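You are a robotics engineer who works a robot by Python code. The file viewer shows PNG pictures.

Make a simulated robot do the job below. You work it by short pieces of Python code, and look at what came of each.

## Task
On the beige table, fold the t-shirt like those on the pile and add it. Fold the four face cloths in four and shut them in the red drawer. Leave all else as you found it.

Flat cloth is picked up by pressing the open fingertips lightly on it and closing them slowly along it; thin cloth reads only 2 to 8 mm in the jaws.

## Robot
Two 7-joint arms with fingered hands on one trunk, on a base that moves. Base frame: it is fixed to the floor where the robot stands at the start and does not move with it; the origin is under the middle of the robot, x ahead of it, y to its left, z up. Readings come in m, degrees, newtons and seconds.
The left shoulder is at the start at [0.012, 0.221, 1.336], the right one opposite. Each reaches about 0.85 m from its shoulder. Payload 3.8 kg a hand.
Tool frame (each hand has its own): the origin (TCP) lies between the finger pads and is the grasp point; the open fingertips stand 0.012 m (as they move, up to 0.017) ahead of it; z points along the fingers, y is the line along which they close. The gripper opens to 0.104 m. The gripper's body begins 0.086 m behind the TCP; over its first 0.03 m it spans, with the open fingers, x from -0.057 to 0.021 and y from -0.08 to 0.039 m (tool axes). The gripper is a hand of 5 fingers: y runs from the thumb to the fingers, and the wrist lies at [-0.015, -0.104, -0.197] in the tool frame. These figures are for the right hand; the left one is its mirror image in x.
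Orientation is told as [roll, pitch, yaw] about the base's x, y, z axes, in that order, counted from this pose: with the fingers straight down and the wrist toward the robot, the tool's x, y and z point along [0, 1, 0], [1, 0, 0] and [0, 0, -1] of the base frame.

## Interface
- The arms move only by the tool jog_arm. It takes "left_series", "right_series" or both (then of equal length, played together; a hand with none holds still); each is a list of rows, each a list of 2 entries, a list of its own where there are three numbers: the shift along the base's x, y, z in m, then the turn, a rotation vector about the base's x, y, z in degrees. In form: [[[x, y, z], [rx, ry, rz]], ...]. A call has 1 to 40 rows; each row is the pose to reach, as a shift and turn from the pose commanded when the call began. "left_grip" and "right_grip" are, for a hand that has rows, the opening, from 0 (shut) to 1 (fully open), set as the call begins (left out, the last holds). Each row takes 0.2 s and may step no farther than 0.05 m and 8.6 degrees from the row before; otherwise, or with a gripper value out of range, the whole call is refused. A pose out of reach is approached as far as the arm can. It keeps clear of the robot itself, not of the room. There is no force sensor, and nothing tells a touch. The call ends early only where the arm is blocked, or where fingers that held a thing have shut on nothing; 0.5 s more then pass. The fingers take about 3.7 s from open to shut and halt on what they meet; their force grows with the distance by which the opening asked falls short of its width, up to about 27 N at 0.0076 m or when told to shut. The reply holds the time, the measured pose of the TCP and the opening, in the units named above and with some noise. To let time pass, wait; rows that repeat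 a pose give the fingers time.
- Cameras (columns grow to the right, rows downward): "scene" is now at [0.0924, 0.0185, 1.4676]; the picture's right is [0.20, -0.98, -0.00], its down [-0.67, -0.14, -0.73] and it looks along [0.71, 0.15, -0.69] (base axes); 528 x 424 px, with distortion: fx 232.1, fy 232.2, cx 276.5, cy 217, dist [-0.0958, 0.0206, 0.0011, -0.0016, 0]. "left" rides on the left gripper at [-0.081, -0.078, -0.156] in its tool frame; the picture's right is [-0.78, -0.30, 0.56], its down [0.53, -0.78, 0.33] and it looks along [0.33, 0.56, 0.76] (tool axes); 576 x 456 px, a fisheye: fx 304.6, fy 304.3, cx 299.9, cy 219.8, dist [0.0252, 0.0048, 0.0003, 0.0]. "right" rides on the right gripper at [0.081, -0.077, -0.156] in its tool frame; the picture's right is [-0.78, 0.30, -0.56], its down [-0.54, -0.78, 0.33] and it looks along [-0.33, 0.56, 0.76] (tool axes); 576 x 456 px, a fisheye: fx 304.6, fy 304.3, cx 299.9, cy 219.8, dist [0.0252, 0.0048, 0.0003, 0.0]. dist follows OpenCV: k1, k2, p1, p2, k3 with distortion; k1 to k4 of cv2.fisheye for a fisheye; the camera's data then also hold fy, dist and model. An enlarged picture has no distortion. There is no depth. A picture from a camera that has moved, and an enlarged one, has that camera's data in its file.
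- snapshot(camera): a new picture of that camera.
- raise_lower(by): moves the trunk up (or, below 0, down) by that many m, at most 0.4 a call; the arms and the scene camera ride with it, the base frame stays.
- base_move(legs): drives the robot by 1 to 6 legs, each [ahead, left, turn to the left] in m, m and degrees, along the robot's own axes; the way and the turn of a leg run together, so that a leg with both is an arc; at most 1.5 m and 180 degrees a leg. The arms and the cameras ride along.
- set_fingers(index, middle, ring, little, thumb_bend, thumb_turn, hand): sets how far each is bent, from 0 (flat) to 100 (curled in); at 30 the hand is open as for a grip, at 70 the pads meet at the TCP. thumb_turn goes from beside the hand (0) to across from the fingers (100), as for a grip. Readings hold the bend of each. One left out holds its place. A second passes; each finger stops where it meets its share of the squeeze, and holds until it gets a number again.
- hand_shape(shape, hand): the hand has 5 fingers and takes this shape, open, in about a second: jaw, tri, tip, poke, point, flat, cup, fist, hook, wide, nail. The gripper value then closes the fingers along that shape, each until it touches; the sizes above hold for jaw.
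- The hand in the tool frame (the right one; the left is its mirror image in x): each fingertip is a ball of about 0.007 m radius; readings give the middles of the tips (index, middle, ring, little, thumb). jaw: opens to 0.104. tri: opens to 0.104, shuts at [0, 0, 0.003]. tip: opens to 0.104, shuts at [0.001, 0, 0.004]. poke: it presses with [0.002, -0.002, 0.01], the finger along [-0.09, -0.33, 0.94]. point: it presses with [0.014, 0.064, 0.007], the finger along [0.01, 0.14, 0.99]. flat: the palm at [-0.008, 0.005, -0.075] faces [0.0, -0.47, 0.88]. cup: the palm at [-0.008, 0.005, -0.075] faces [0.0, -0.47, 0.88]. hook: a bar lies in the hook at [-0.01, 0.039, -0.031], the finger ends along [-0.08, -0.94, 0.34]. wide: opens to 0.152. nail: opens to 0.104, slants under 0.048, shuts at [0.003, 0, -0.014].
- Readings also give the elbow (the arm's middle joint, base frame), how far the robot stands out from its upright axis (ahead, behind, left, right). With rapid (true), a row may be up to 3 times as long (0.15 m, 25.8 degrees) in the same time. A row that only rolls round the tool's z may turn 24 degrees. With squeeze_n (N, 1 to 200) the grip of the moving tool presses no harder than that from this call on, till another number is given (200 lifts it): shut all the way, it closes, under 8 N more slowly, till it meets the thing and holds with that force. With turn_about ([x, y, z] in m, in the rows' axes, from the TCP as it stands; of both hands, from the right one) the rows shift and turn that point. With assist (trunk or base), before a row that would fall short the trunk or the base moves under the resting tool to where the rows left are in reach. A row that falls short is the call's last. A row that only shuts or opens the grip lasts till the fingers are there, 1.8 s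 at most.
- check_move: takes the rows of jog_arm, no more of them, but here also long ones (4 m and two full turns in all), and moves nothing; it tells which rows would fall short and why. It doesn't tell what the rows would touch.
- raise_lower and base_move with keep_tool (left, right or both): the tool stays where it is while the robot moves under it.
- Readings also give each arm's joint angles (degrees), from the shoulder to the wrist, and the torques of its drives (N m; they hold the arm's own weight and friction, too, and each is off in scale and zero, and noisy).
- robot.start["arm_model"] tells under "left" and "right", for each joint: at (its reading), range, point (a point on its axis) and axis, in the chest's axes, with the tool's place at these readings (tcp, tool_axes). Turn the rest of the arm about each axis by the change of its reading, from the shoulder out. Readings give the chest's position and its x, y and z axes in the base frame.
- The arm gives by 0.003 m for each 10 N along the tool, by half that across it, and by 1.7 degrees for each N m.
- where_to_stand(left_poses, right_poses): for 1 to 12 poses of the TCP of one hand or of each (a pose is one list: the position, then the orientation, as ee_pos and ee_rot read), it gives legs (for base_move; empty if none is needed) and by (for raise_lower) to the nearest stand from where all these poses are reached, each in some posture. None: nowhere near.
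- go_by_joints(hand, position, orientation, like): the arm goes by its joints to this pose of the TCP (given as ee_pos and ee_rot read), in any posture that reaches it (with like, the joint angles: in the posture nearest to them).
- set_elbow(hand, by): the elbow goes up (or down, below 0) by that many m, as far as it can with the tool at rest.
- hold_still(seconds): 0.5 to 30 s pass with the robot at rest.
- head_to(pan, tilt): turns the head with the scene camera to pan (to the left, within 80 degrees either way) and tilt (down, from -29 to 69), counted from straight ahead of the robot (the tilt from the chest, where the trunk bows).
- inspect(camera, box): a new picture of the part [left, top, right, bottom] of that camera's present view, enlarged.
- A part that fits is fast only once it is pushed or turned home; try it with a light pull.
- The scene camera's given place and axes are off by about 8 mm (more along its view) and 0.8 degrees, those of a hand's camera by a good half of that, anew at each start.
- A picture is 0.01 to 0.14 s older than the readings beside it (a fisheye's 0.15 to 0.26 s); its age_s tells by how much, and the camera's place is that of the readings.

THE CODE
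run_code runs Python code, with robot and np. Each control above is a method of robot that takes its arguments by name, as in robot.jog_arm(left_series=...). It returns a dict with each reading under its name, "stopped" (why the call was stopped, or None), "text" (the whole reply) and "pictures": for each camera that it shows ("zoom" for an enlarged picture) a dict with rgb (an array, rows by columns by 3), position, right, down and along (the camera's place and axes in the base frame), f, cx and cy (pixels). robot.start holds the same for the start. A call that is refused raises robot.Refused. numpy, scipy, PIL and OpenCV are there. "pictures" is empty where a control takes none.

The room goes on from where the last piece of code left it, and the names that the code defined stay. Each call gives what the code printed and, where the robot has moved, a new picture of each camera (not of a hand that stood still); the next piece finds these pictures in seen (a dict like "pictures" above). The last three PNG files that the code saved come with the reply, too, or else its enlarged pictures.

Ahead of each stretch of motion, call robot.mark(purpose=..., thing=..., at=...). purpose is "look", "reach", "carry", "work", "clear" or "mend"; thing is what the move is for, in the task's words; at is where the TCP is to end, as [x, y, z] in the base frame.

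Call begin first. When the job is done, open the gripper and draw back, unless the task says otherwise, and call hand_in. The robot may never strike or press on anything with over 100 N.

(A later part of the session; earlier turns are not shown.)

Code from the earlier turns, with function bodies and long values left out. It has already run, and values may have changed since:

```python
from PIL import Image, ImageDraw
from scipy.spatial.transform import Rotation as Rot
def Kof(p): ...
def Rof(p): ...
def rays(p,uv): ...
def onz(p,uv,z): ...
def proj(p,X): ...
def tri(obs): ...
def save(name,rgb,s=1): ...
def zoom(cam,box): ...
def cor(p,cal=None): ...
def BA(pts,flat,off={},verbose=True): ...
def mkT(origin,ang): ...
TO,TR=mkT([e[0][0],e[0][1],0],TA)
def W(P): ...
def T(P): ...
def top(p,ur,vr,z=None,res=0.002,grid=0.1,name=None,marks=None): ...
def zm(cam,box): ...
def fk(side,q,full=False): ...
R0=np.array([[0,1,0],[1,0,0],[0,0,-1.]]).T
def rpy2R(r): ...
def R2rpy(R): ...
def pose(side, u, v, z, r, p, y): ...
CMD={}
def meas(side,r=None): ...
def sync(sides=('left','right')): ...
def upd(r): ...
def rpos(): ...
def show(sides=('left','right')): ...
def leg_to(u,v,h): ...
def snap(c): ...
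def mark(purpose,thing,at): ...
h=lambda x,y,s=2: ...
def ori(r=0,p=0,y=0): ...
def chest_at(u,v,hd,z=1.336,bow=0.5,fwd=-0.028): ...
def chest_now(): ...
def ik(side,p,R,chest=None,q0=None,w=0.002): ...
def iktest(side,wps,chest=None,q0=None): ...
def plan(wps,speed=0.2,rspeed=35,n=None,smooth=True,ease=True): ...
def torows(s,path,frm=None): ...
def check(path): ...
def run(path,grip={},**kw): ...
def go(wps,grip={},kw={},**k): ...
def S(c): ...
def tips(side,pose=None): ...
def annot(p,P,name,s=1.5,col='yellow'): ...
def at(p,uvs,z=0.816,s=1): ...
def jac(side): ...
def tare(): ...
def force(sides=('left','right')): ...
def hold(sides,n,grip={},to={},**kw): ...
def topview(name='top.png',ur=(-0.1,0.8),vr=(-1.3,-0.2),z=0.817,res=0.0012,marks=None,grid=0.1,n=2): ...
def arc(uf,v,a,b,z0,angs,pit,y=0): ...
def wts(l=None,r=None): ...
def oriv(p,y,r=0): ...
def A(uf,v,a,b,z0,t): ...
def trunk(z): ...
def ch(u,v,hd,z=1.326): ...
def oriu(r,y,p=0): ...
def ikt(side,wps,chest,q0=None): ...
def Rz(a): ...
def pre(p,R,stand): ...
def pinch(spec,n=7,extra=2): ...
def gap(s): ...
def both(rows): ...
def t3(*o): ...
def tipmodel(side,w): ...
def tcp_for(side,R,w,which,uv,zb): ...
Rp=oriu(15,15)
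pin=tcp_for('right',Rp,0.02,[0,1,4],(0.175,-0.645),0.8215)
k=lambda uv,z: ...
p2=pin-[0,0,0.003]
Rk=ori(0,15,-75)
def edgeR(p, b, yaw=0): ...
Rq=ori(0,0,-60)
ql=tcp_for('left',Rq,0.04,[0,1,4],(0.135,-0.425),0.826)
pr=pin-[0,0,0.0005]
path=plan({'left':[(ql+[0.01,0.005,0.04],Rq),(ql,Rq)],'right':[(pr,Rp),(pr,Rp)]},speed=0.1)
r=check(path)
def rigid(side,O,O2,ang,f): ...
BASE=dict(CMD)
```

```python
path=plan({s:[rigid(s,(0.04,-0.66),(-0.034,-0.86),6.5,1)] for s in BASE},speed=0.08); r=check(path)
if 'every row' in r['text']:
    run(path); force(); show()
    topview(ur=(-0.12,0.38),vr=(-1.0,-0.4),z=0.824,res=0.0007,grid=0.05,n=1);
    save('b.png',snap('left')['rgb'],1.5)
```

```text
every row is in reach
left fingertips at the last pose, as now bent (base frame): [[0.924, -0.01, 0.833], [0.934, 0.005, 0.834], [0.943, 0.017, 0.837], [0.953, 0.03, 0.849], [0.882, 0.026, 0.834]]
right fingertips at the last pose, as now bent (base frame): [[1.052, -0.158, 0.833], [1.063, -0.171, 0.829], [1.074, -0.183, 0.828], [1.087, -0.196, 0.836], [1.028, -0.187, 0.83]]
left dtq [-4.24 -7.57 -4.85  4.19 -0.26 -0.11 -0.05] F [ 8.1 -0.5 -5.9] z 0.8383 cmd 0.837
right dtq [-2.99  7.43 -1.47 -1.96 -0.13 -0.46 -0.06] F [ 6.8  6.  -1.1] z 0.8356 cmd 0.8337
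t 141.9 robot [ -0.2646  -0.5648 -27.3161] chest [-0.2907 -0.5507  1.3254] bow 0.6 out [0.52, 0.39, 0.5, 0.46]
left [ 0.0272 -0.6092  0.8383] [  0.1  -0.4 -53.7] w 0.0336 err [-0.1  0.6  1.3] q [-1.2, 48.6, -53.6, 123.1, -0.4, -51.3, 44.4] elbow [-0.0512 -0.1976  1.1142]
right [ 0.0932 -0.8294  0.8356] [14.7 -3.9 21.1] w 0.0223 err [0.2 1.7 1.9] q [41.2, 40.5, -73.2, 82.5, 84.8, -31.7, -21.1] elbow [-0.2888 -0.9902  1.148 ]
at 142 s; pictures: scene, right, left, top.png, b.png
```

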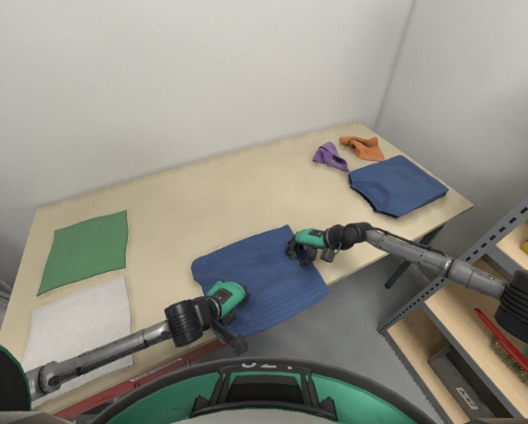

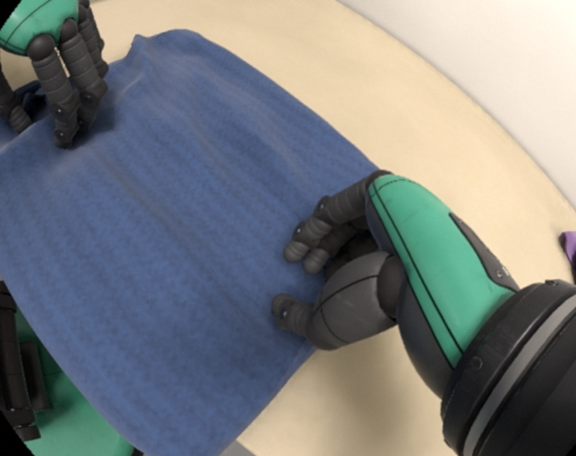

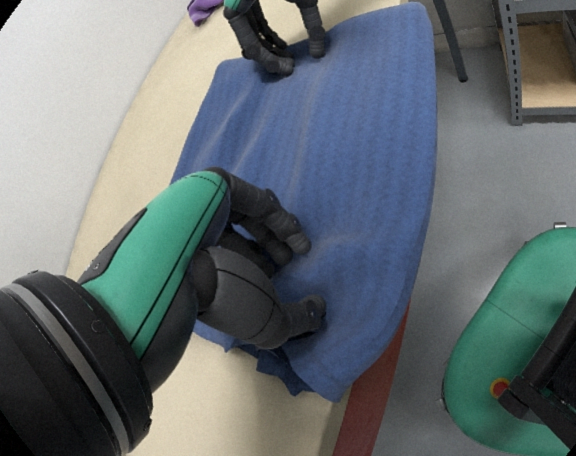

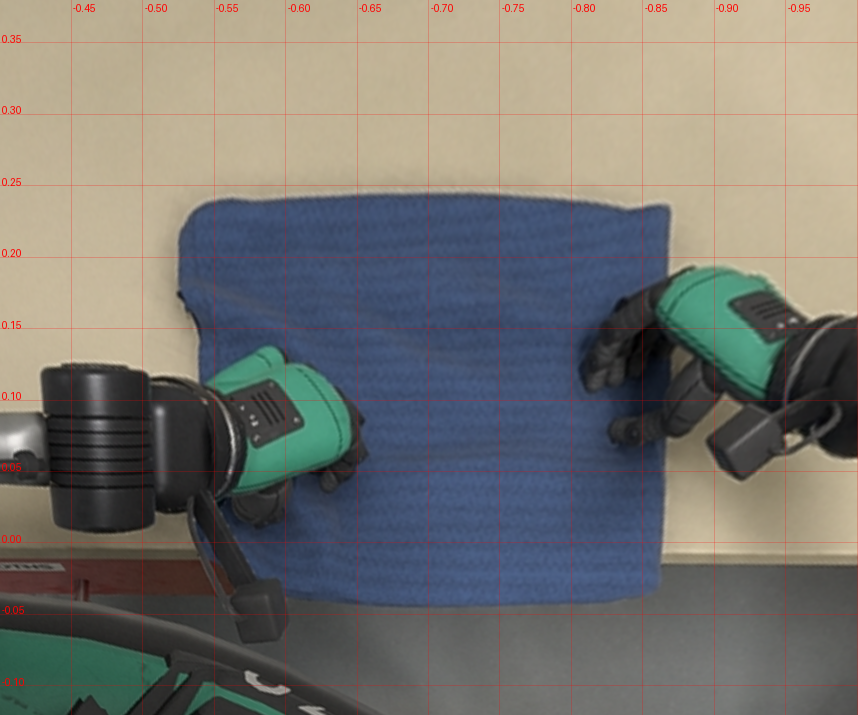

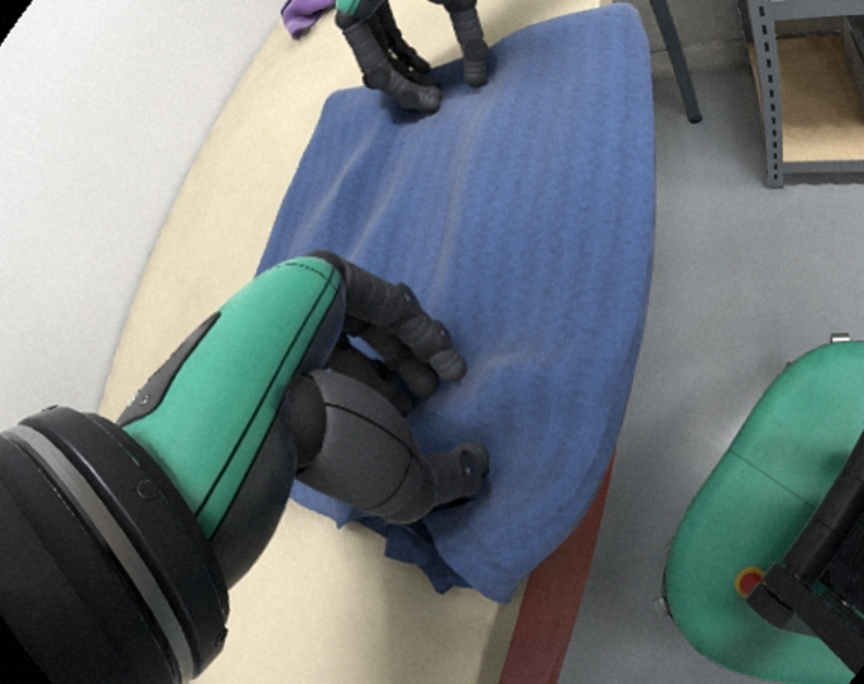

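```python
BASE=dict(CMD)
go({s:[rigid(s,(0.095,-0.83),(0.091,-0.83),3,1)] for s in BASE},speed=0.05)
mark('clear','t-shirt',CMD['left'][0]+[0,0,0.06])
go({s:[(CMD[s][0]+[0,0,0.03],CMD[s][1]),(CMD[s][0]+[0.03,0,0.08],CMD[s][1])] for s in BASE},speed=0.12)
stand=(-0.53,-0.56,-22)
mark('reach','t-shirt',[-0.08,-0.6,0.85])
upd(robot.base_move(legs=[leg_to(*stand)])); sync(); show()
gL=([-0.075,-0.565,0.835],edgeR(-58,35)); gR=([-0.075,-0.795,0.835],edgeR(-58,30))
path=plan({'left':[gL],'right':[gR]},speed=0.15,rspeed=35); r=check(path)
ql=ikt('left',[gL,([-0.02,-0.60,0.825],gL[1]),([0.0,-0.6,0.95],edgeR(-35,35)),([0.02,-0.6,1.15],edgeR(-15,35))],chest_now())
qr=ikt('right',[gR,([-0.02,-0.83,0.825],gR[1]),([0.0,-0.83,0.95],edgeR(-35,30)),([0.02,-0.83,1.15],edgeR(-15,30))],chest_now())
```

```text
t 147.5 robot [ -0.5298  -0.5586 -21.8161] chest [-0.5574 -0.5484  1.3259] bow 0.6 out [0.54, 0.36, 0.5, 0.47]
left [-0.221  -0.5795  0.9176] [  0.2   0.  -45.3] w 0.0384 err [0. 0. 0.] q [1.5, 50.8, -47.8, 134.9, 7.7, -64.3, 43.3] elbow [-0.3357 -0.1694  1.1241]
right [-0.124  -0.7887  0.9146] [14.6 -4.1 29.1] w 0.0205 err [0. 0. 0.] q [49.1, 42.0, -71.9, 88.0, 85.7, -40.3, -16.3] elbow [-0.4984 -0.9988  1.1761]
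every row is in reach
left fingertips at the last pose, as now bent (base frame): [[0.811, 0.015, 0.858], [0.814, 0.031, 0.853], [0.813, 0.047, 0.849], [0.807, 0.066, 0.852], [0.784, 0.011, 0.811]]
right fingertips at the last pose, as now bent (base frame): [[0.887, -0.191, 0.847], [0.884, -0.208, 0.851], [0.881, -0.223, 0.857], [0.87, -0.234, 0.869], [0.868, -0.203, 0.818]]
  l [-0.075 -0.565  0.835] err 0mm 0deg [ 16  37 -80  73 -95 -72 164] elb [-0.32 -0.24  1.09] wr [-0.26 -0.44  0.83]
  l [-0.02  -0.6    0.825] err 1mm 0deg [ 25  29 -84  59 -90 -70 169] elb [-0.29 -0.29  1.08] wr [-0.21 -0.48  0.82]
  l [ 0.   -0.6   0.95] err 0mm 0deg [ 37  55 -82 105 -48 -51 143] elb [-0.25 -0.2   1.17] wr [-0.17 -0.47  1.02]
  l [ 0.02 -0.6   1.15] err 0mm 0deg [ 64  68 -72 125  26 -52 104] elb [-0.23 -0.16  1.28] wr [-0.12 -0.47  1.27]
  r [-0.075 -0.795  0.835] err 0mm 0deg [ 15   6 -58  51  75  62 -60] elb [-0.52 -0.81  1.05] wr [-0.28 -0.71  0.84]
  r [-0.02  -0.83   0.825] err 0mm 0deg [ 31  -8 -60  17  72  63 -42] elb [-0.43 -0.77  1.09] wr [-0.23 -0.74  0.83]
  r [ 0.   -0.83  0.95] err 0mm 0deg [  24   13  -49   82  132   47 -126] elb [-0.5  -0.86  1.07] wr [-0.19 -0.74  1.04]
  r [ 0.02 -0.83  1.15] err 12mm 5deg [  43    0  -38   90  161   80 -169] elb [-0.4  -0.83  1.13] wr [-0.13 -0.72  1.28]
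at 148 s; pictures: scene, right, left
```

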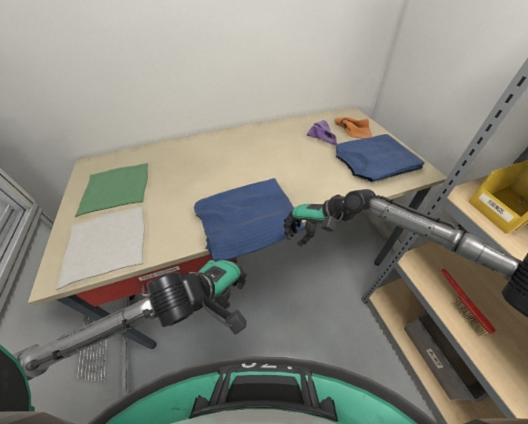

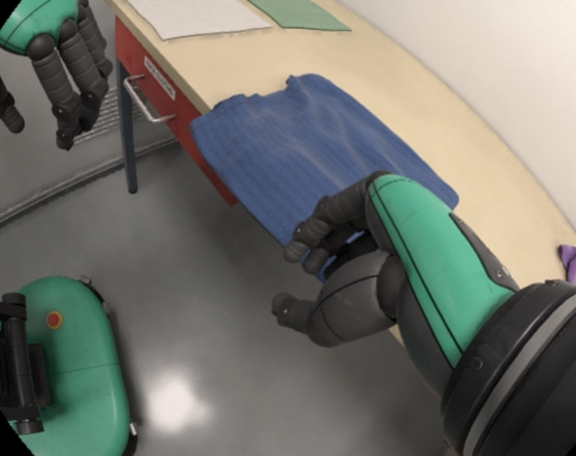

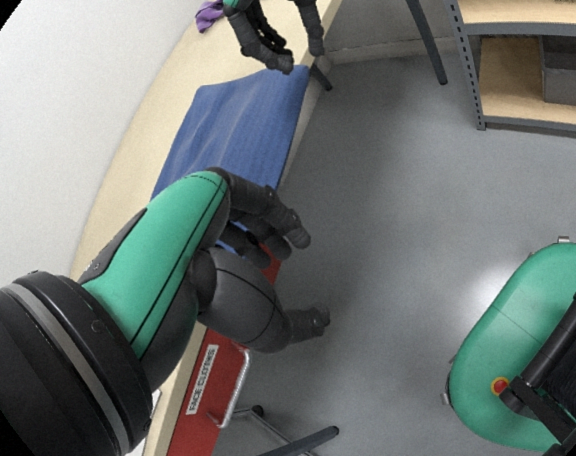

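```python
for z in (1.326,1.27):
    c=ch(-0.53,-0.5586,-21.8,z); print(z)
    ql=ikt('left',[gL,([-0.02,-0.60,0.825],gL[1]),([0.0,-0.6,0.95],edgeR(-35,35)),([0.02,-0.6,1.15],edgeR(-15,35))],c,[-10,10,-10,80,0,40,0])
    qr=ikt('right',[gR,([-0.02,-0.83,0.825],gR[1]),([0.0,-0.83,0.95],edgeR(-35,30)),([0.02,-0.83,1.15],edgeR(-15,30))],c,[-10,10,-10,80,0,40,0])
    for hd,v in ((-20,-0.90),):
        c=ch(-0.18,v,hd,z)
        ikt('left',[([0.10,-1.257,1.11],edgeR(-15,35)),([0.2,-1.257,1.0],edgeR(0,35)),([0.315,-1.257,0.885],edgeR(10,35))],c,[40,0,-40,90,20,-60,0])
        ikt('right',[([0.10,-1.49,1.11],edgeR(-15,30)),([0.2,-1.49,1.0],edgeR(0,30)),([0.315,-1.49,0.885],edgeR(10,30))],c,[30,0,20,100,0,-80,-40])
```

```text
1.326
  l [-0.075 -0.565  0.835] err 0mm 0deg [-16   7 -10  73   9  44  14] elb [-0.48 -0.31  1.04] wr [-0.26 -0.44  0.83]
  l [-0.02  -0.6    0.825] err 0mm 0deg [ -3   4 -11  59   9  45  14] elb [-0.42 -0.35  1.03] wr [-0.21 -0.47  0.82]
  l [ 0.   -0.6   0.95] err 0mm 0deg [-13   3  -3 106  10 -13  20] elb [-0.47 -0.33  1.04] wr [-0.17 -0.47  1.02]
  l [ 0.02 -0.6   1.15] err 0mm 0deg [ 14   3   1 125  11 -77  34] elb [-0.34 -0.38  1.05] wr [-0.12 -0.47  1.27]
  r [-0.075 -0.795  0.835] err 0mm 0deg [  1 -19  -1  52   1  46 -35] elb [-0.54 -0.69  1.05] wr [-0.28 -0.71  0.84]
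  r [-0.02  -0.83   0.825] err 0mm 0deg [ 23 -16   3  22   4  55 -34] elb [-0.45 -0.75  1.08] wr [-0.23 -0.74  0.83]
  r [ 0.   -0.83  0.95] err 0mm 0deg [  14    2  -32   83  124   37 -138] elb [-0.51 -0.8   1.05] wr [-0.19 -0.74  1.04]
  r [ 0.02 -0.83  1.15] err 12mm 5deg [  43    0  -38   91  161   80 -169] elb [-0.4  -0.83  1.12] wr [-0.13 -0.72  1.28]
  l [ 0.1   -1.257  1.11 ] err 0mm 0deg [ 16 -20 -63  99 -42 -82  83] elb [-0.06 -0.84  1.07] wr [-0.04 -1.13  1.23]
  l [ 0.2   -1.257  1.   ] err 0mm 0deg [ 21 -17 -46  83 -22 -66  82] elb [-0.02 -0.83  1.08] wr [ 0.1  -1.13  1.15]
  l [ 0.315 -1.257  0.885] err 0mm 0deg [ 43 -20 -33  34  -3 -39  77] elb [ 0.06 -0.87  1.14] wr [ 0.24 -1.13  1.05]
  r [ 0.1  -1.49  1.11] err 0mm 0deg [ 14   4  37 121  22 -81 -59] elb [-0.17 -1.18  1.05] wr [-0.05 -1.4   1.26]
  r [ 0.2  -1.49  1.  ] err 0mm 0deg [ 23   4  23  93   3 -69 -55] elb [-0.13 -1.19  1.07] wr [ 0.1  -1.4   1.18]
  r [ 0.315 -1.49   0.885] err 0mm 0deg [ 54   7  13  24 -14 -40 -41] elb [-0.02 -1.24  1.18] wr [ 0.24 -1.4   1.08]
1.27
  l [-0.075 -0.565  0.835] err 0mm 0deg [-22   8  -9  91  11  35  12] elb [-0.5  -0.29  0.99] wr [-0.26 -0.44  0.83]
  l [-0.02  -0.6    0.825] err 0mm 0deg [-10   6 -10  79  10  34  12] elb [-0.45 -0.33  0.98] wr [-0.21 -0.47  0.82]
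  l [ 0.   -0.6   0.95] err 0mm 0deg [-13   1  -2 117  10 -23  19] elb [-0.47 -0.34  0.98] wr [-0.17 -0.47  1.02]
  l [ 0.02 -0.6   1.15] err 0mm 0deg [ 23   0   2 128  10 -88  33] elb [-0.3  -0.41  1.01] wr [-0.12 -0.47  1.27]
  r [-0.075 -0.795  0.835] err 0mm 0deg [ -7 -20  -6  74   2  34 -39] elb [-0.57 -0.67  0.99] wr [-0.28 -0.71  0.84]
  r [-0.02  -0.83   0.825] err 0mm 0deg [  7 -18  -2  58   4  36 -38] elb [-0.51 -0.71  0.99] wr [-0.23 -0.74  0.83]
  r [ 0.   -0.83  0.95] err 0mm 0deg [  6 -20 -13  94 -47 -27   4] elb [-0.51 -0.69  1.  ] wr [-0.19 -0.74  1.04]
  r [ 0.02 -0.83  1.15] err 0mm 0deg [ 42 -20 -17  94 -29 -81 -16] elb [-0.37 -0.74  1.08] wr [-0.13 -0.74  1.3 ]
  l [ 0.1   -1.257  1.11 ] err 0mm 0deg [ 32 -20 -66 102 -32 -95  86] elb [ 0.   -0.87  1.04] wr [-0.04 -1.13  1.23]
  l [ 0.2   -1.257  1.   ] err 0mm 0deg [ 30 -14 -50  90 -16 -77  85] elb [ 0.02 -0.84  1.03] wr [ 0.1  -1.13  1.15]
  l [ 0.315 -1.257  0.885] err 0mm 0deg [ 41 -15 -39  54   1 -53  78] elb [ 0.07 -0.85  1.07] wr [ 0.24 -1.13  1.05]
  r [ 0.1  -1.49  1.11] err 0mm 0deg [ 23   7  37 124  21 -91 -56] elb [-0.14 -1.21  1.01] wr [-0.05 -1.4   1.26]
  r [ 0.2  -1.49  1.  ] err 0mm 0deg [ 27   6  21  99   4 -79 -53] elb [-0.11 -1.21  1.02] wr [ 0.1  -1.4   1.18]
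  r [ 0.315 -1.49   0.885] err 0mm 0deg [ 48   6  12  48 -10 -56 -44] elb [-0.03 -1.23  1.09] wr [ 0.24 -1.4   1.08]
at 148 s; pictures: none, as the robot has not moved
```

```python
upd(robot.raise_lower(by=-0.05))
upd(robot.set_elbow(hand='right',by=-0.13)); upd(robot.set_elbow(hand='left',by=-0.08)); sync(); show()
gL=([-0.085,-0.56,0.84],edgeR(-58,35)); gR=([-0.085,-0.81,0.84],edgeR(-58,15))
path=plan({'left':[gL],'right':[gR]},speed=0.15,rspeed=35); r=check(path)
if 'every row' in r['text']:
    run(path,grip={'left':0.62,'right':0.62}); show()
```

```text
t 151.3 robot [ -0.5295  -0.5586 -21.8161] chest [-0.5503 -0.5511  1.2748] bow 1.9 out [0.54, 0.36, 0.38, 0.33]
left [-0.22   -0.5795  0.8674] [  0.1   0.  -45.2] w 0.0384 err [0. 0. 0.] q [-23.8, 20.5, -21.6, 136.1, 3.2, -67.7, 7.5] elbow [-0.4839 -0.2401  1.0118]
right [-0.1228 -0.7893  0.8648] [14.7 -3.9 29.3] w 0.0205 err [0. 0. 0.] q [16.1, 4.3, -8.6, 89.8, 43.2, -80.3, -36.8] elbow [-0.5094 -0.8244  0.9981]
every row is in reach
left fingertips at the last pose, as now bent (base frame): [[0.799, 0.016, 0.863], [0.802, 0.032, 0.858], [0.801, 0.048, 0.855], [0.795, 0.067, 0.857], [0.772, 0.012, 0.816]]
right fingertips at the last pose, as now bent (base frame): [[0.88, -0.208, 0.852], [0.881, -0.224, 0.854], [0.882, -0.241, 0.858], [0.873, -0.256, 0.869], [0.862, -0.22, 0.823]]
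t 154.3 robot [ -0.5295  -0.5586 -21.8161] chest [-0.55   -0.5508  1.2746] bow 2.0 out [0.54, 0.36, 0.35, 0.34]
left [-0.0846 -0.5599  0.84  ] [-35.  -58.    0.2] w 0.0642 err [0.4 0.1 0. ] q [-25.0, 4.9, -5.7, 91.8, 3.4, 34.9, 16.6] elbow [-0.5195 -0.3005  1.001 ]
right [-0.0847 -0.8091  0.84  ] [-14.9 -58.2  -0.2] w 0.0653 err [0.3 0.9 0. ] q [-1.1, 12.3, -33.3, 81.0, 52.5, 32.3, -49.0] elbow [-0.6039 -0.8177  0.984 ]
at 154 s; pictures: scene, right, left
```

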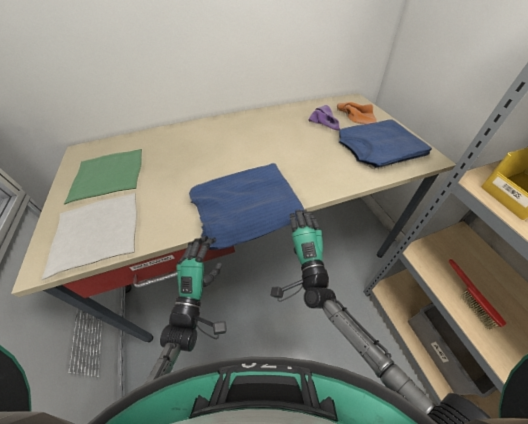

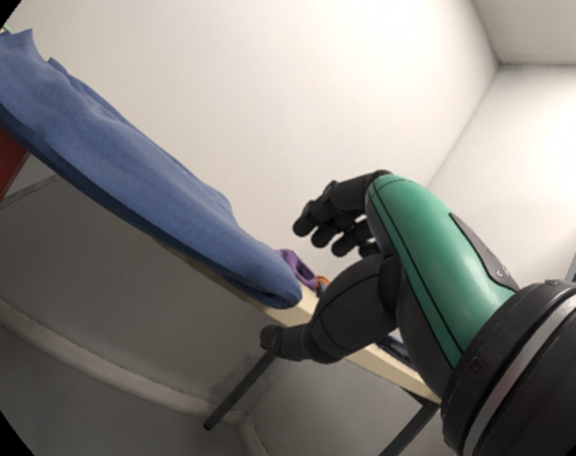

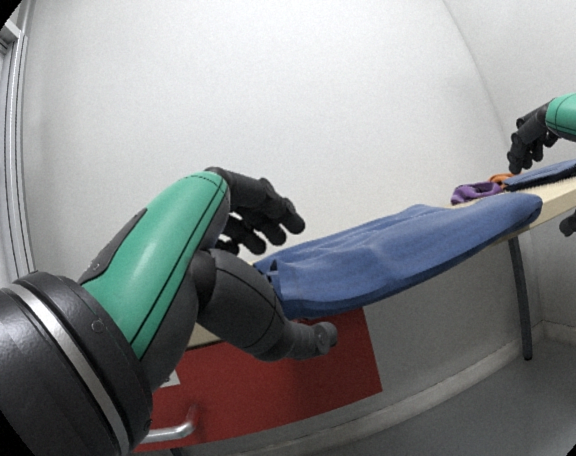

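```python
La=zm('left',[220,200,420,380]); Ra=zm('right',[170,190,370,370]); Ca=zm('scene',[180,180,330,280])
def lines(p,name,s,segs):
    im=Image.fromarray(p['rgb']).resize((int(p['rgb'].shape[1]*s),int(p['rgb'].shape[0]*s)),Image.BICUBIC); d=ImageDraw.Draw(im)
    for a,b,col in segs:
        q=(proj(cor(p),W(np.linspace(a,b,20)))+.5)*s-.5; d.line([tuple(x) for x in q],fill=col)
    im.save(name)
segs=[([-0.005,-0.4,0.812],[-0.005,-1.0,0.812],'yellow')]
lines(La,'a.png',1.4,segs); lines(Ra,'b.png',1.4,segs); lines(Ca,'c.png',1.8,segs)
Lb=zm('left',[440,140,576,280]); Rb=zm('right',[0,20,160,220])
print(tips('left'),tips('right'))
```

```text
[[-0.0638 -0.567   0.8726]
 [-0.0554 -0.5527  0.8688]
 [-0.0493 -0.5377  0.8652]
 [-0.0502 -0.5185  0.8677]
 [-0.104  -0.5623  0.8037]] [[-0.0596 -0.8042  0.87  ]
 [-0.0626 -0.8208  0.8725]
 [-0.0687 -0.8361  0.8771]
 [-0.0825 -0.8469  0.8884]
 [-0.1024 -0.8106  0.8042]]
at 154 s; pictures: a.png, b.png, c.png
```

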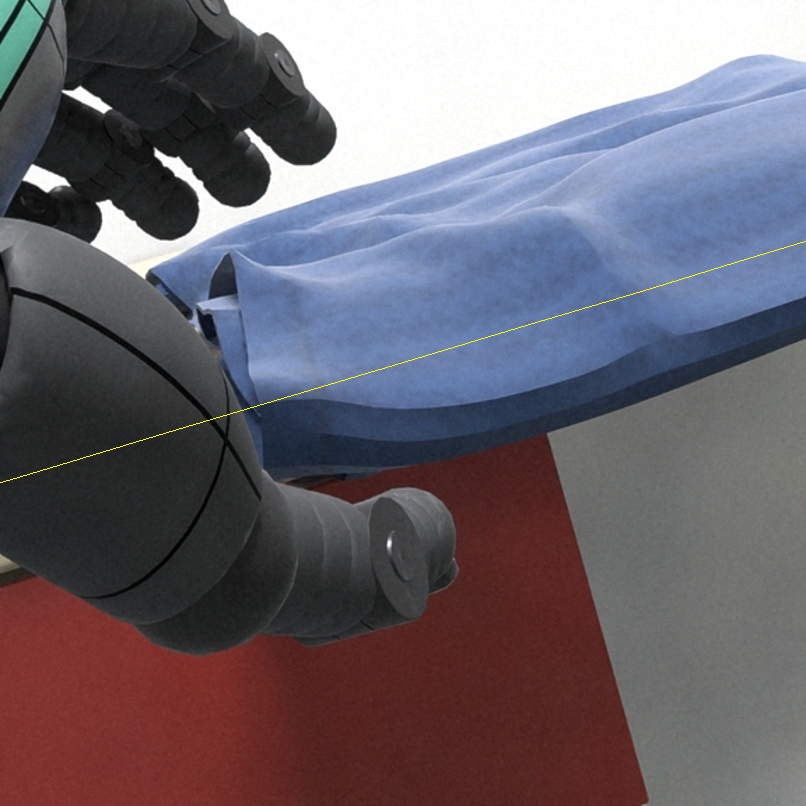

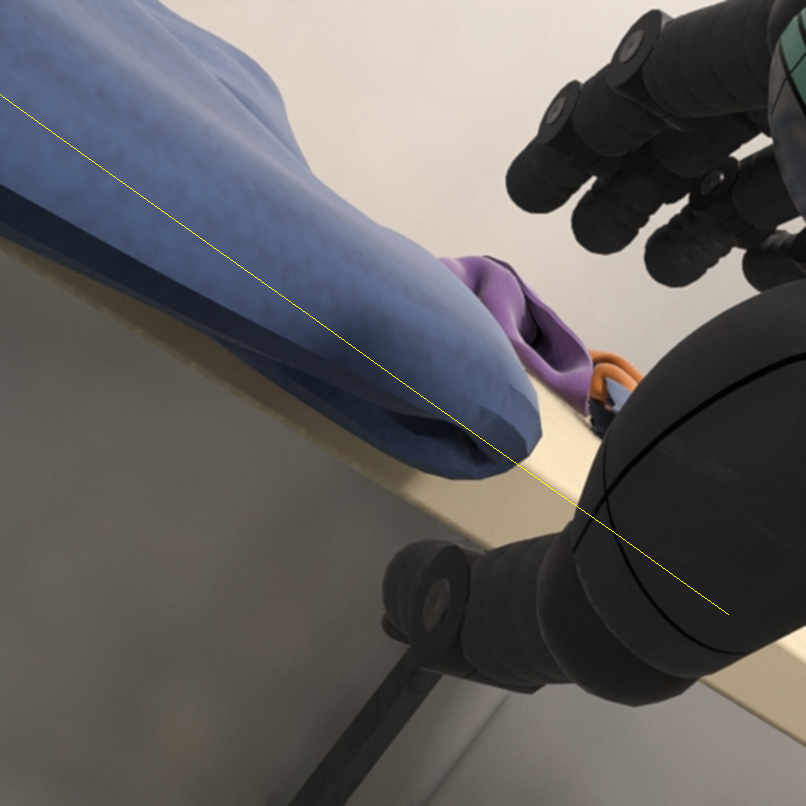

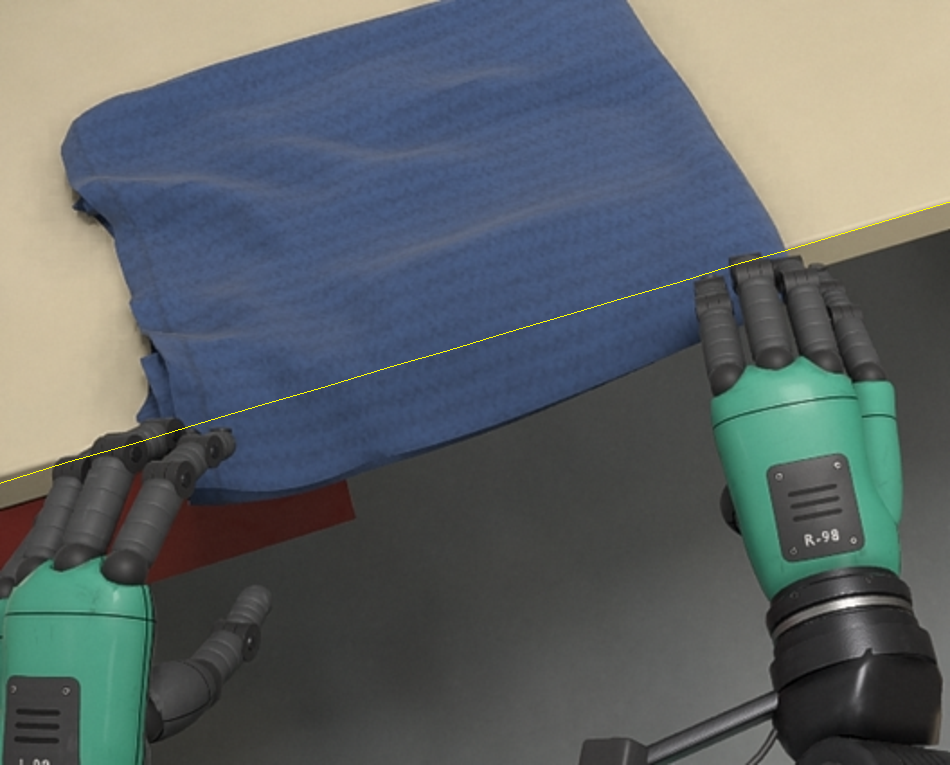

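```python
def gam(p,g=0.55): 
    q=dict(p); q['rgb']=(255*(p['rgb']/255.)**g).astype(np.uint8); return q
Rb=zm('right',[0,60,150,250]); Lb=zm('left',[440,170,560,270]); Lc=zm('left',[260,270,380,340])
lines(gam(Rb),'a.png',1.4,segs); lines(gam(Lb),'b.png',1.4,segs); lines(gam(Lc),'c.png',1.4,segs)
print(T(cor(Lc)['position']),T(cor(Rb)['position']))
```

```text
[-0.2736 -0.5379  0.867 ] [-0.2355 -0.686   0.8426]
at 154 s; pictures: a.png, b.png, c.png
```

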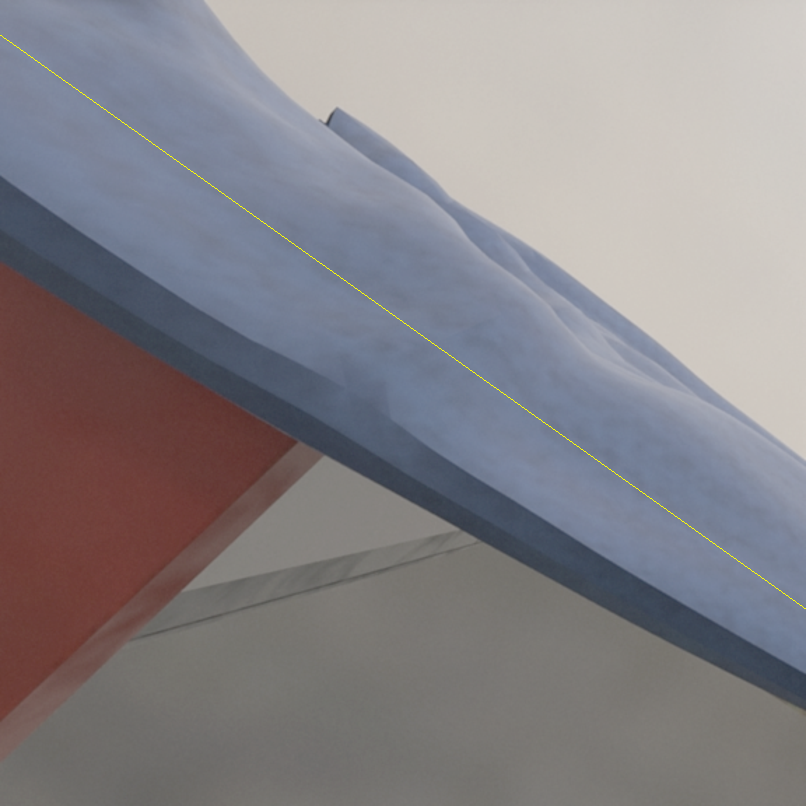

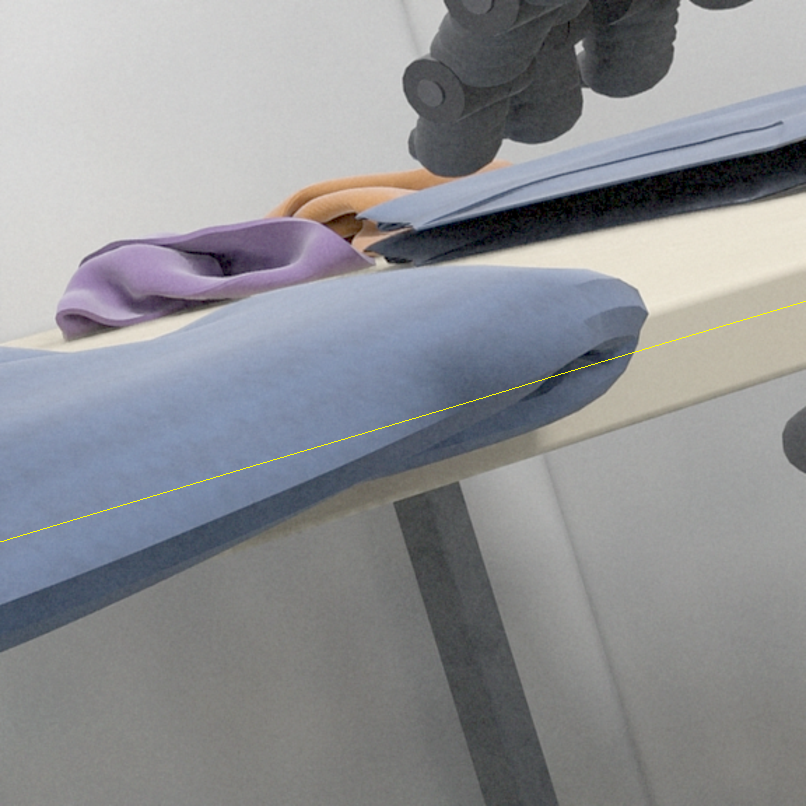

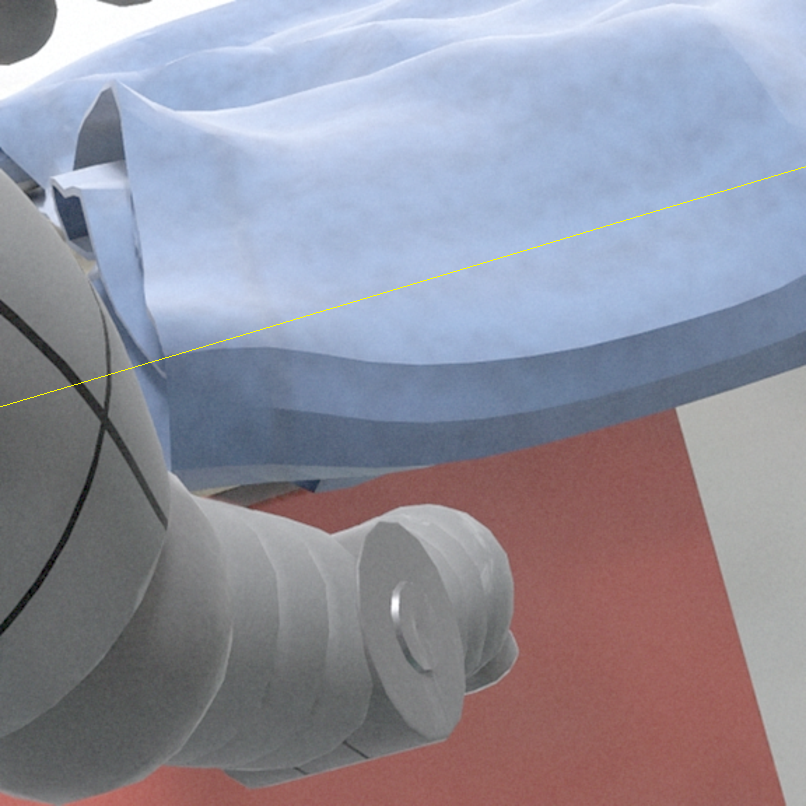

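```python
def onu(p,uvs,u,s=1):
    q=cor(p); d=rays(q,(np.array(uvs,float).reshape(-1,2)+.5)/s-.5)@TR; o=T(q['position']); return o+d*((u-o[0])/d[:,0])[:,None]
for u in (-0.02,-0.035,-0.05):
    print(u,'L',onu(Lc,[(315,492),(172,472),(500,452),(500,360)],u,1.4).ravel()); print('  R',onu(Ra,[(470,479),(541,428),(330,420)],u,1.4).ravel())
print(t3((Ra,541,428,1.4),(Lb,648,315,1.4)), t3((Ra,470,479,1.4),(Lb,585,405,1.4)))
print('table edge top/bottom',onu(Ra,[(600,510),(520,572)],-0.005,1.4),onu(Lb,[(750,282),(750,385)],-0.005,1.4),onu(Lc,[(250,508)],-0.005,1.4))
print(t3((Lc,172,472,1.4),(Ca,192,503,1.8)))
Ce=snap('scene'); print(at(Ca,[(0,483),(949,200)],0.812,1.8))
```

```text
-0.02 L [-0.02   -0.5633  0.7928 -0.02   -0.546   0.8007 -0.02   -0.5886  0.7905 -0.02   -0.5918  0.8021]
  R [-0.02   -0.8662  0.8042 -0.02   -0.8741  0.8248 -0.02   -0.823   0.7976]
-0.035 L [-0.035  -0.5618  0.7972 -0.035  -0.5455  0.8046 -0.035  -0.5856  0.795  -0.035  -0.5886  0.8059]
  R [-0.035  -0.8537  0.8069 -0.035  -0.861   0.826  -0.035  -0.8135  0.8007]
-0.05 L [-0.05   -0.5603  0.8016 -0.05   -0.545   0.8086 -0.05   -0.5826  0.7995 -0.05   -0.5854  0.8098]
  R [-0.05   -0.8411  0.8095 -0.05   -0.8479  0.8273 -0.05   -0.804   0.8039]
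(array([-0.0345, -0.8613,  0.8255]), [0.0004, 0.0004]) (array([ 0.0034, -0.8858,  0.8006]), [0.0005, 0.0005])
table edge top/bottom [[-0.005  -0.9243  0.815 ]
 [-0.005  -0.9142  0.788 ]] [[-0.005  -0.934   0.8207]
 [-0.005  -0.9245  0.7959]] [[-0.005  -0.5556  0.789 ]]
(array([-0.045 , -0.5453,  0.8072]), [0.0002, 0.0002])
[[-0.0051 -0.4638  0.812 ]
 [-0.0036 -0.9741  0.812 ]]
at 154 s; pictures: none, as the robot has not moved
```

```python
RL,RR=edgeR(-58,35),edgeR(-58,15)
def by_thumb(side,R,w,p): return np.array(p)-R@tipmodel(side,w)[4]
w=0.076
l1=by_thumb('left',RL,w,[-0.07,-0.58,0.778]); l2=by_thumb('left',RL,w,[-0.019,-0.592,0.779])
r1=by_thumb('right',RR,w,[-0.07,-0.82,0.784]); r2=by_thumb('right',RR,w,[-0.019,-0.828,0.785])
print(l2,r2); mark('reach','t-shirt',l2); tare()
path=plan({'left':[(l1,RL),(l2,RL)],'right':[(r1,RR),(r2,RR)]},speed=0.06); r=check(path)
if 'every row' in r['text']:
    run(path,grip={'left':w/0.104,'right':w/0.104}); show(); force(); print(tips('left'),tips('right'))
    save('both.png',np.hstack([gam(zm(s,[200,170,420,390]),.7)['rgb'] for s in ('left','right')]))
```

```text
[ 0.0033 -0.5903  0.8193] [ 0.0029 -0.8272  0.8255]
every row is in reach
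left fingertips at the last pose, as now bent (base frame): [[0.898, 0.02, 0.852], [0.902, 0.036, 0.848], [0.901, 0.052, 0.845], [0.895, 0.07, 0.847], [0.858, 0.012, 0.783]]
right fingertips at the last pose, as now bent (base frame): [[0.979, -0.19, 0.855], [0.981, -0.207, 0.858], [0.981, -0.223, 0.862], [0.972, -0.237, 0.873], [0.94, -0.21, 0.79]]
t 156.8 robot [ -0.5295  -0.5586 -21.8161] chest [-0.55   -0.5507  1.2746] bow 1.9 out [0.63, 0.36, 0.35, 0.33]
left [ 0.0036 -0.5897  0.8193] [-34.9 -57.9  -0.1] w 0.0747 err [ 0.3  0.6 -0. ] q [-6.3, 4.9, -6.6, 73.0, 3.7, 35.0, 18.4] elbow [-0.4335 -0.3359  0.9811]
right [ 0.0029 -0.8266  0.8251] [-14.9 -58.1  -0.3] w 0.0782 err [-0.   0.6 -0.4] q [17.7, 5.2, -36.9, 55.6, 49.3, 35.2, -39.2] elbow [-0.5036 -0.817   0.9979]
left dtq [ 4.21 -0.66  0.18 -0.06 -0.03  0.   -0.07] F [-7.6  4.3  0.8] z 0.8193 cmd 0.8193
right dtq [ 3.88 -1.07  0.52  0.33  0.01  0.06  0.01] F [-9.3  1.4  0.9] z 0.8251 cmd 0.8255
[[ 0.0277 -0.5973  0.8572]
 [ 0.0357 -0.583   0.8524]
 [ 0.04   -0.5677  0.8496]
 [ 0.0379 -0.548   0.8481]
 [-0.0188 -0.5911  0.7788]] [[ 0.0311 -0.8222  0.8602]
 [ 0.0272 -0.839   0.8639]
 [ 0.0208 -0.8538  0.8662]
 [ 0.0065 -0.864   0.878 ]
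 [-0.0188 -0.8276  0.7844]]
at 157 s; pictures: scene, right, left, both.png
```

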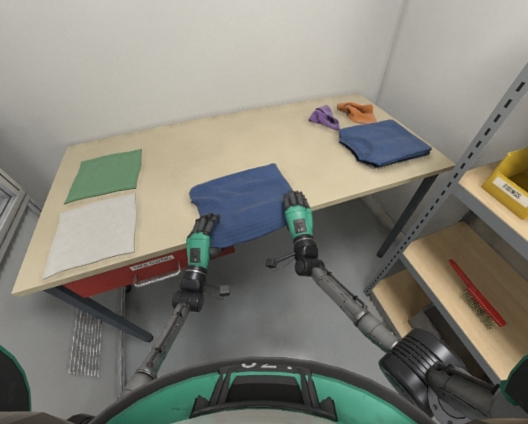

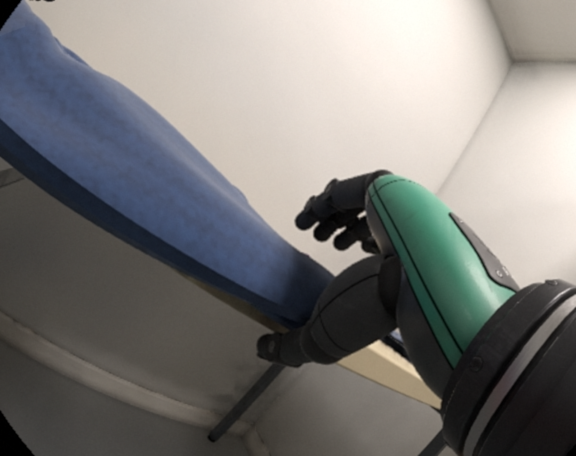

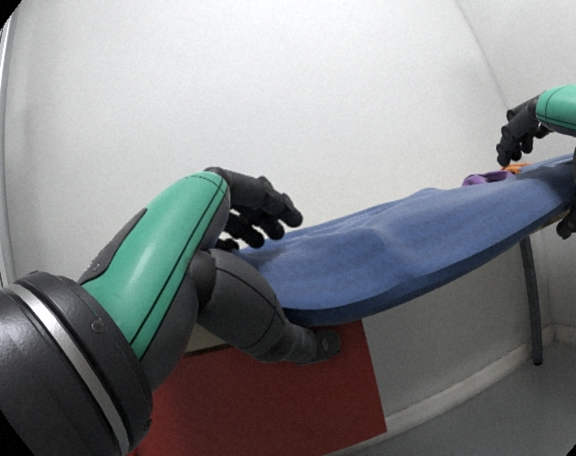

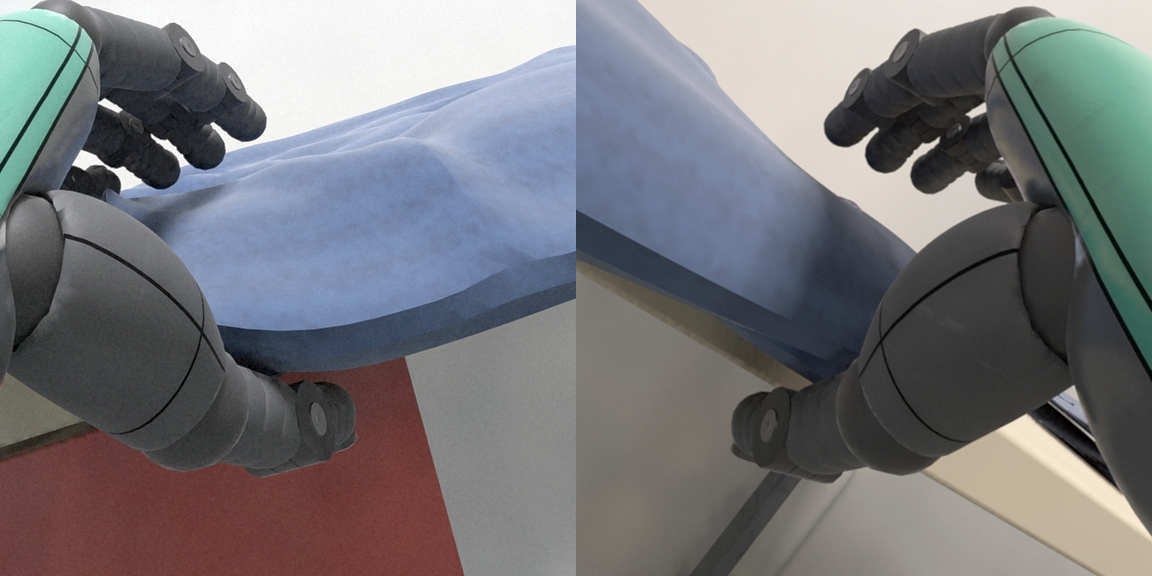

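```python
path=plan({'left':[([-0.0145,-0.5905,0.827],RL)],'right':[([-0.0145,-0.8275,0.827],RR)]},n=12,ease=False)
for s in path: path[s]+=[path[s][-1]]*3
run(path,grip={'left':0,'right':0}); show(); print(gap('left'),gap('right'),tips('left'),tips('right'))
save('both.png',np.hstack([gam(zm(s,[200,170,420,390]),.7)['rgb'] for s in ('left','right')]))
lift={'left':[([-0.012,-0.5905,0.86],edgeR(-58,35)),([0.0,-0.59,0.95],edgeR(-42,35)),([0.03,-0.59,1.05],edgeR(-25,35)),([0.05,-0.59,1.15],edgeR(-15,35))],
      'right':[([-0.012,-0.8275,0.86],edgeR(-58,15)),([0.0,-0.827,0.95],edgeR(-42,15)),([0.03,-0.827,1.05],edgeR(-25,15)),([0.05,-0.827,1.15],edgeR(-15,15))]}
r=check(plan(lift,speed=0.12))
```

```text
t 160.3 robot [ -0.5295  -0.5586 -21.8161] chest [-0.5509 -0.5503  1.2747] bow 1.9 out [0.6, 0.36, 0.35, 0.33]
left [-0.0142 -0.5898  0.8312] [-35.2 -58.5   0.2] w 0.0023 err [0.3 0.7 4.2] q [-10.1, 4.3, -6.5, 78.4, 3.6, 33.9, 17.3] elbow [-0.453 -0.331  0.982]
right [-0.0143 -0.8275  0.8314] [-15.1 -58.7  -0.2] w 0.0 err [0.2 0.  4.4] q [13.7, 7.1, -35.7, 61.8, 49.5, 34.3, -41.0] elbow [-0.5257 -0.8196  0.993 ]
[16.5 18.4 20.5] [18.4 18.2 12.6] [[-0.0111 -0.5978  0.835 ]
 [-0.0008 -0.5821  0.8308]
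 [ 0.0035 -0.5678  0.8306]
 [ 0.0206 -0.5473  0.8581]
 [-0.0181 -0.592   0.8199]] [[-0.0051 -0.8222  0.8338]
 [-0.0069 -0.8346  0.8346]
 [-0.0189 -0.8541  0.8353]
 [-0.0329 -0.865   0.8454]
 [-0.017  -0.8265  0.8195]]
right hand would fall short: row 9, 10, 11, 12, 13, 14, 15 (row 9: joint 5, 7 at its end (1 is at the shoulder); short by 0.024 m and 4.0 degrees; another posture of the arm reaches the last pose; with assist the robot looks for a place from which the rows are in reach)
left fingertips at the last pose, as now bent (base frame): [[0.929, 0.03, 1.151], [0.927, 0.045, 1.142], [0.925, 0.061, 1.137], [0.946, 0.09, 1.146], [0.911, 0.03, 1.145]]
right fingertips at the last pose, as now bent (base frame): [[1.008, -0.18, 1.145], [1.011, -0.198, 1.149], [1.01, -0.212, 1.156], [1.01, -0.223, 1.172], [0.991, -0.19, 1.143]]
at 161 s; pictures: scene, right, left, both.png
```

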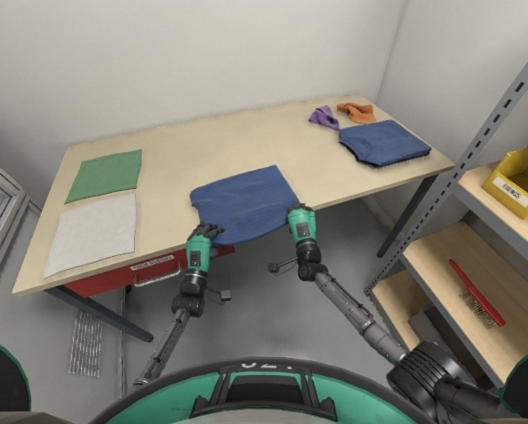

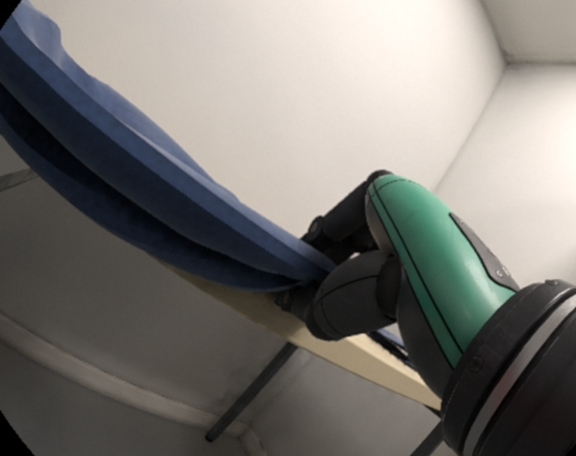

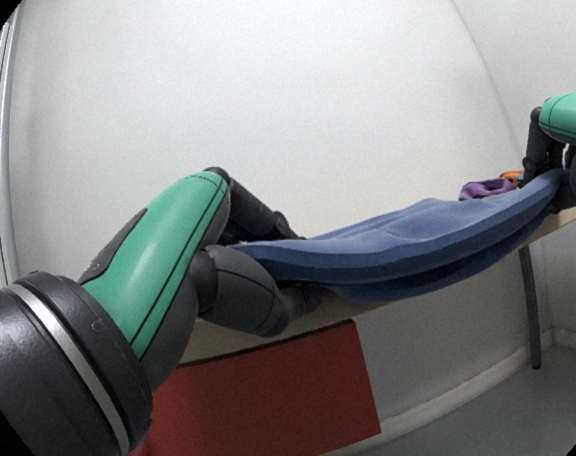

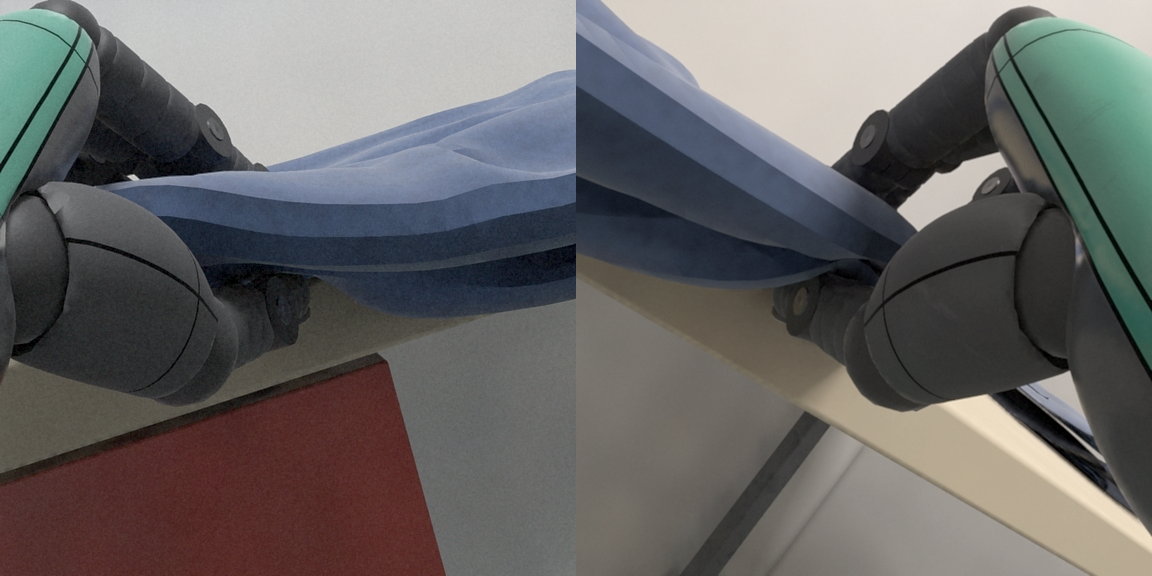

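```python
def chk(path):
    N=len(next(iter(path.values()))); idx=np.unique(np.round(np.linspace(0,N-1,min(N,40))).astype(int))
    t=robot.check_move(**{s+'_series':torows(s,[path[s][i] for i in idx]) for s in path})['text']
    return [l[:150] for l in t.split('\n') if 'fingertips' not in l]
def liftw(dv,yaw,br,bl=35,uend=0.05):
    out={'left':[],'right':[]}
    for (u,z,p,f) in ((-0.012,0.86,-58,0.45),(-0.005,0.90,-53,1),(0.005,0.96,-42,1),(0.03,1.05,-25,1),(uend,1.15,-15,1)):
        c=np.array([u,-0.709+dv*f,z]); D=Rz(yaw*f)
        out['left'].append((c+D@[0,0.1185,0],edgeR(p,35+(bl-35)*f,yaw*f))); out['right'].append((c-D@[0,0.1185,0],edgeR(p,15+(br-15)*f,yaw*f)))
    return out
for dv,yaw,br in ((0,0,0),(-0.05,0,15),(-0.1,0,15),(-0.05,0,5),(-0.05,8,15),(-0.08,5,15),(-0.14,0,15),(0,15,15)):
    print(dv,yaw,br,chk(plan(liftw(dv,yaw,br),speed=0.12)))
```

```text
0 0 0 ['every row is in reach']
-0.05 0 15 ['every row is in reach']
-0.1 0 15 ['left hand would fall short: row 12, 13, 14, 15, 16, 17 (row 12: joint 5 at its end (1 is at the shoulder); short by 0.023 m and 4.0 degrees; another p']
-0.05 0 5 ['every row is in reach']
-0.05 8 15 ['left hand would fall short: row 11, 12, 13, 14, 15, 16 (row 11: joint 5 at its end (1 is at the shoulder); short by 0.005 m and 1.0 degrees; another p']
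-0.08 5 15 ['left hand would fall short: row 12, 13, 14, 15, 16, 17 (row 12: joint 5 at its end (1 is at the shoulder); short by 0.012 m and 2.0 degrees; another p']
-0.14 0 15 ['left hand would fall short: row 14, 15, 16, 17, 18, 19 (row 14: joint 5 at its end (1 is at the shoulder); short by 0.013 m and 3.0 degrees; another p']
0 15 15 ['every row is in reach']
at 161 s; pictures: scene
```

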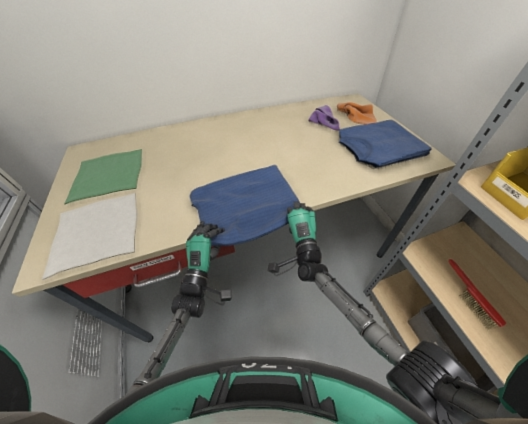

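```python
lw=liftw(-0.04,0,8)
print(chk(plan(lw,speed=0.12)))
mark('carry','t-shirt',[0.315,-1.257,0.885])
go({s:lw[s][:3] for s in lw},speed=0.1); show(); print(gap('left'),gap('right'))
print(chk(plan({s:lw[s][3:] for s in lw},speed=0.12)))
```

```text
['every row is in reach']
t 163.7 robot [ -0.5295  -0.5586 -21.8161] chest [-0.5494 -0.5504  1.2752] bow 1.9 out [0.64, 0.36, 0.35, 0.45]
left [ 0.0052 -0.6295  0.9599] [-34.7 -42.2  -0.3] w 0.0 err [ 0.2  1.  -0.1] q [-11.2, -1.7, -5.2, 111.7, 2.2, -13.6, 20.0] elbow [-0.469  -0.3569  0.9831]
right [ 0.005  -0.8668  0.9595] [ -7.7 -42.1  -0.5] w 0.0 err [-0.   0.7 -0.5] q [36.3, 36.5, -58.0, 94.6, 151.9, 32.1, -106.0] elbow [-0.5102 -0.9699  1.0771]
[18.  18.9 16.6] [19.3 14.7 11.9]
['right hand would fall short: row 2, 3, 4, 5, 6, 7, 8, 9, 10 (row 2: joint 5 at its end (1 is at the shoulder); short by 0.01 m and 2.0 degrees; anothe']
at 164 s; pictures: scene, right, left
```

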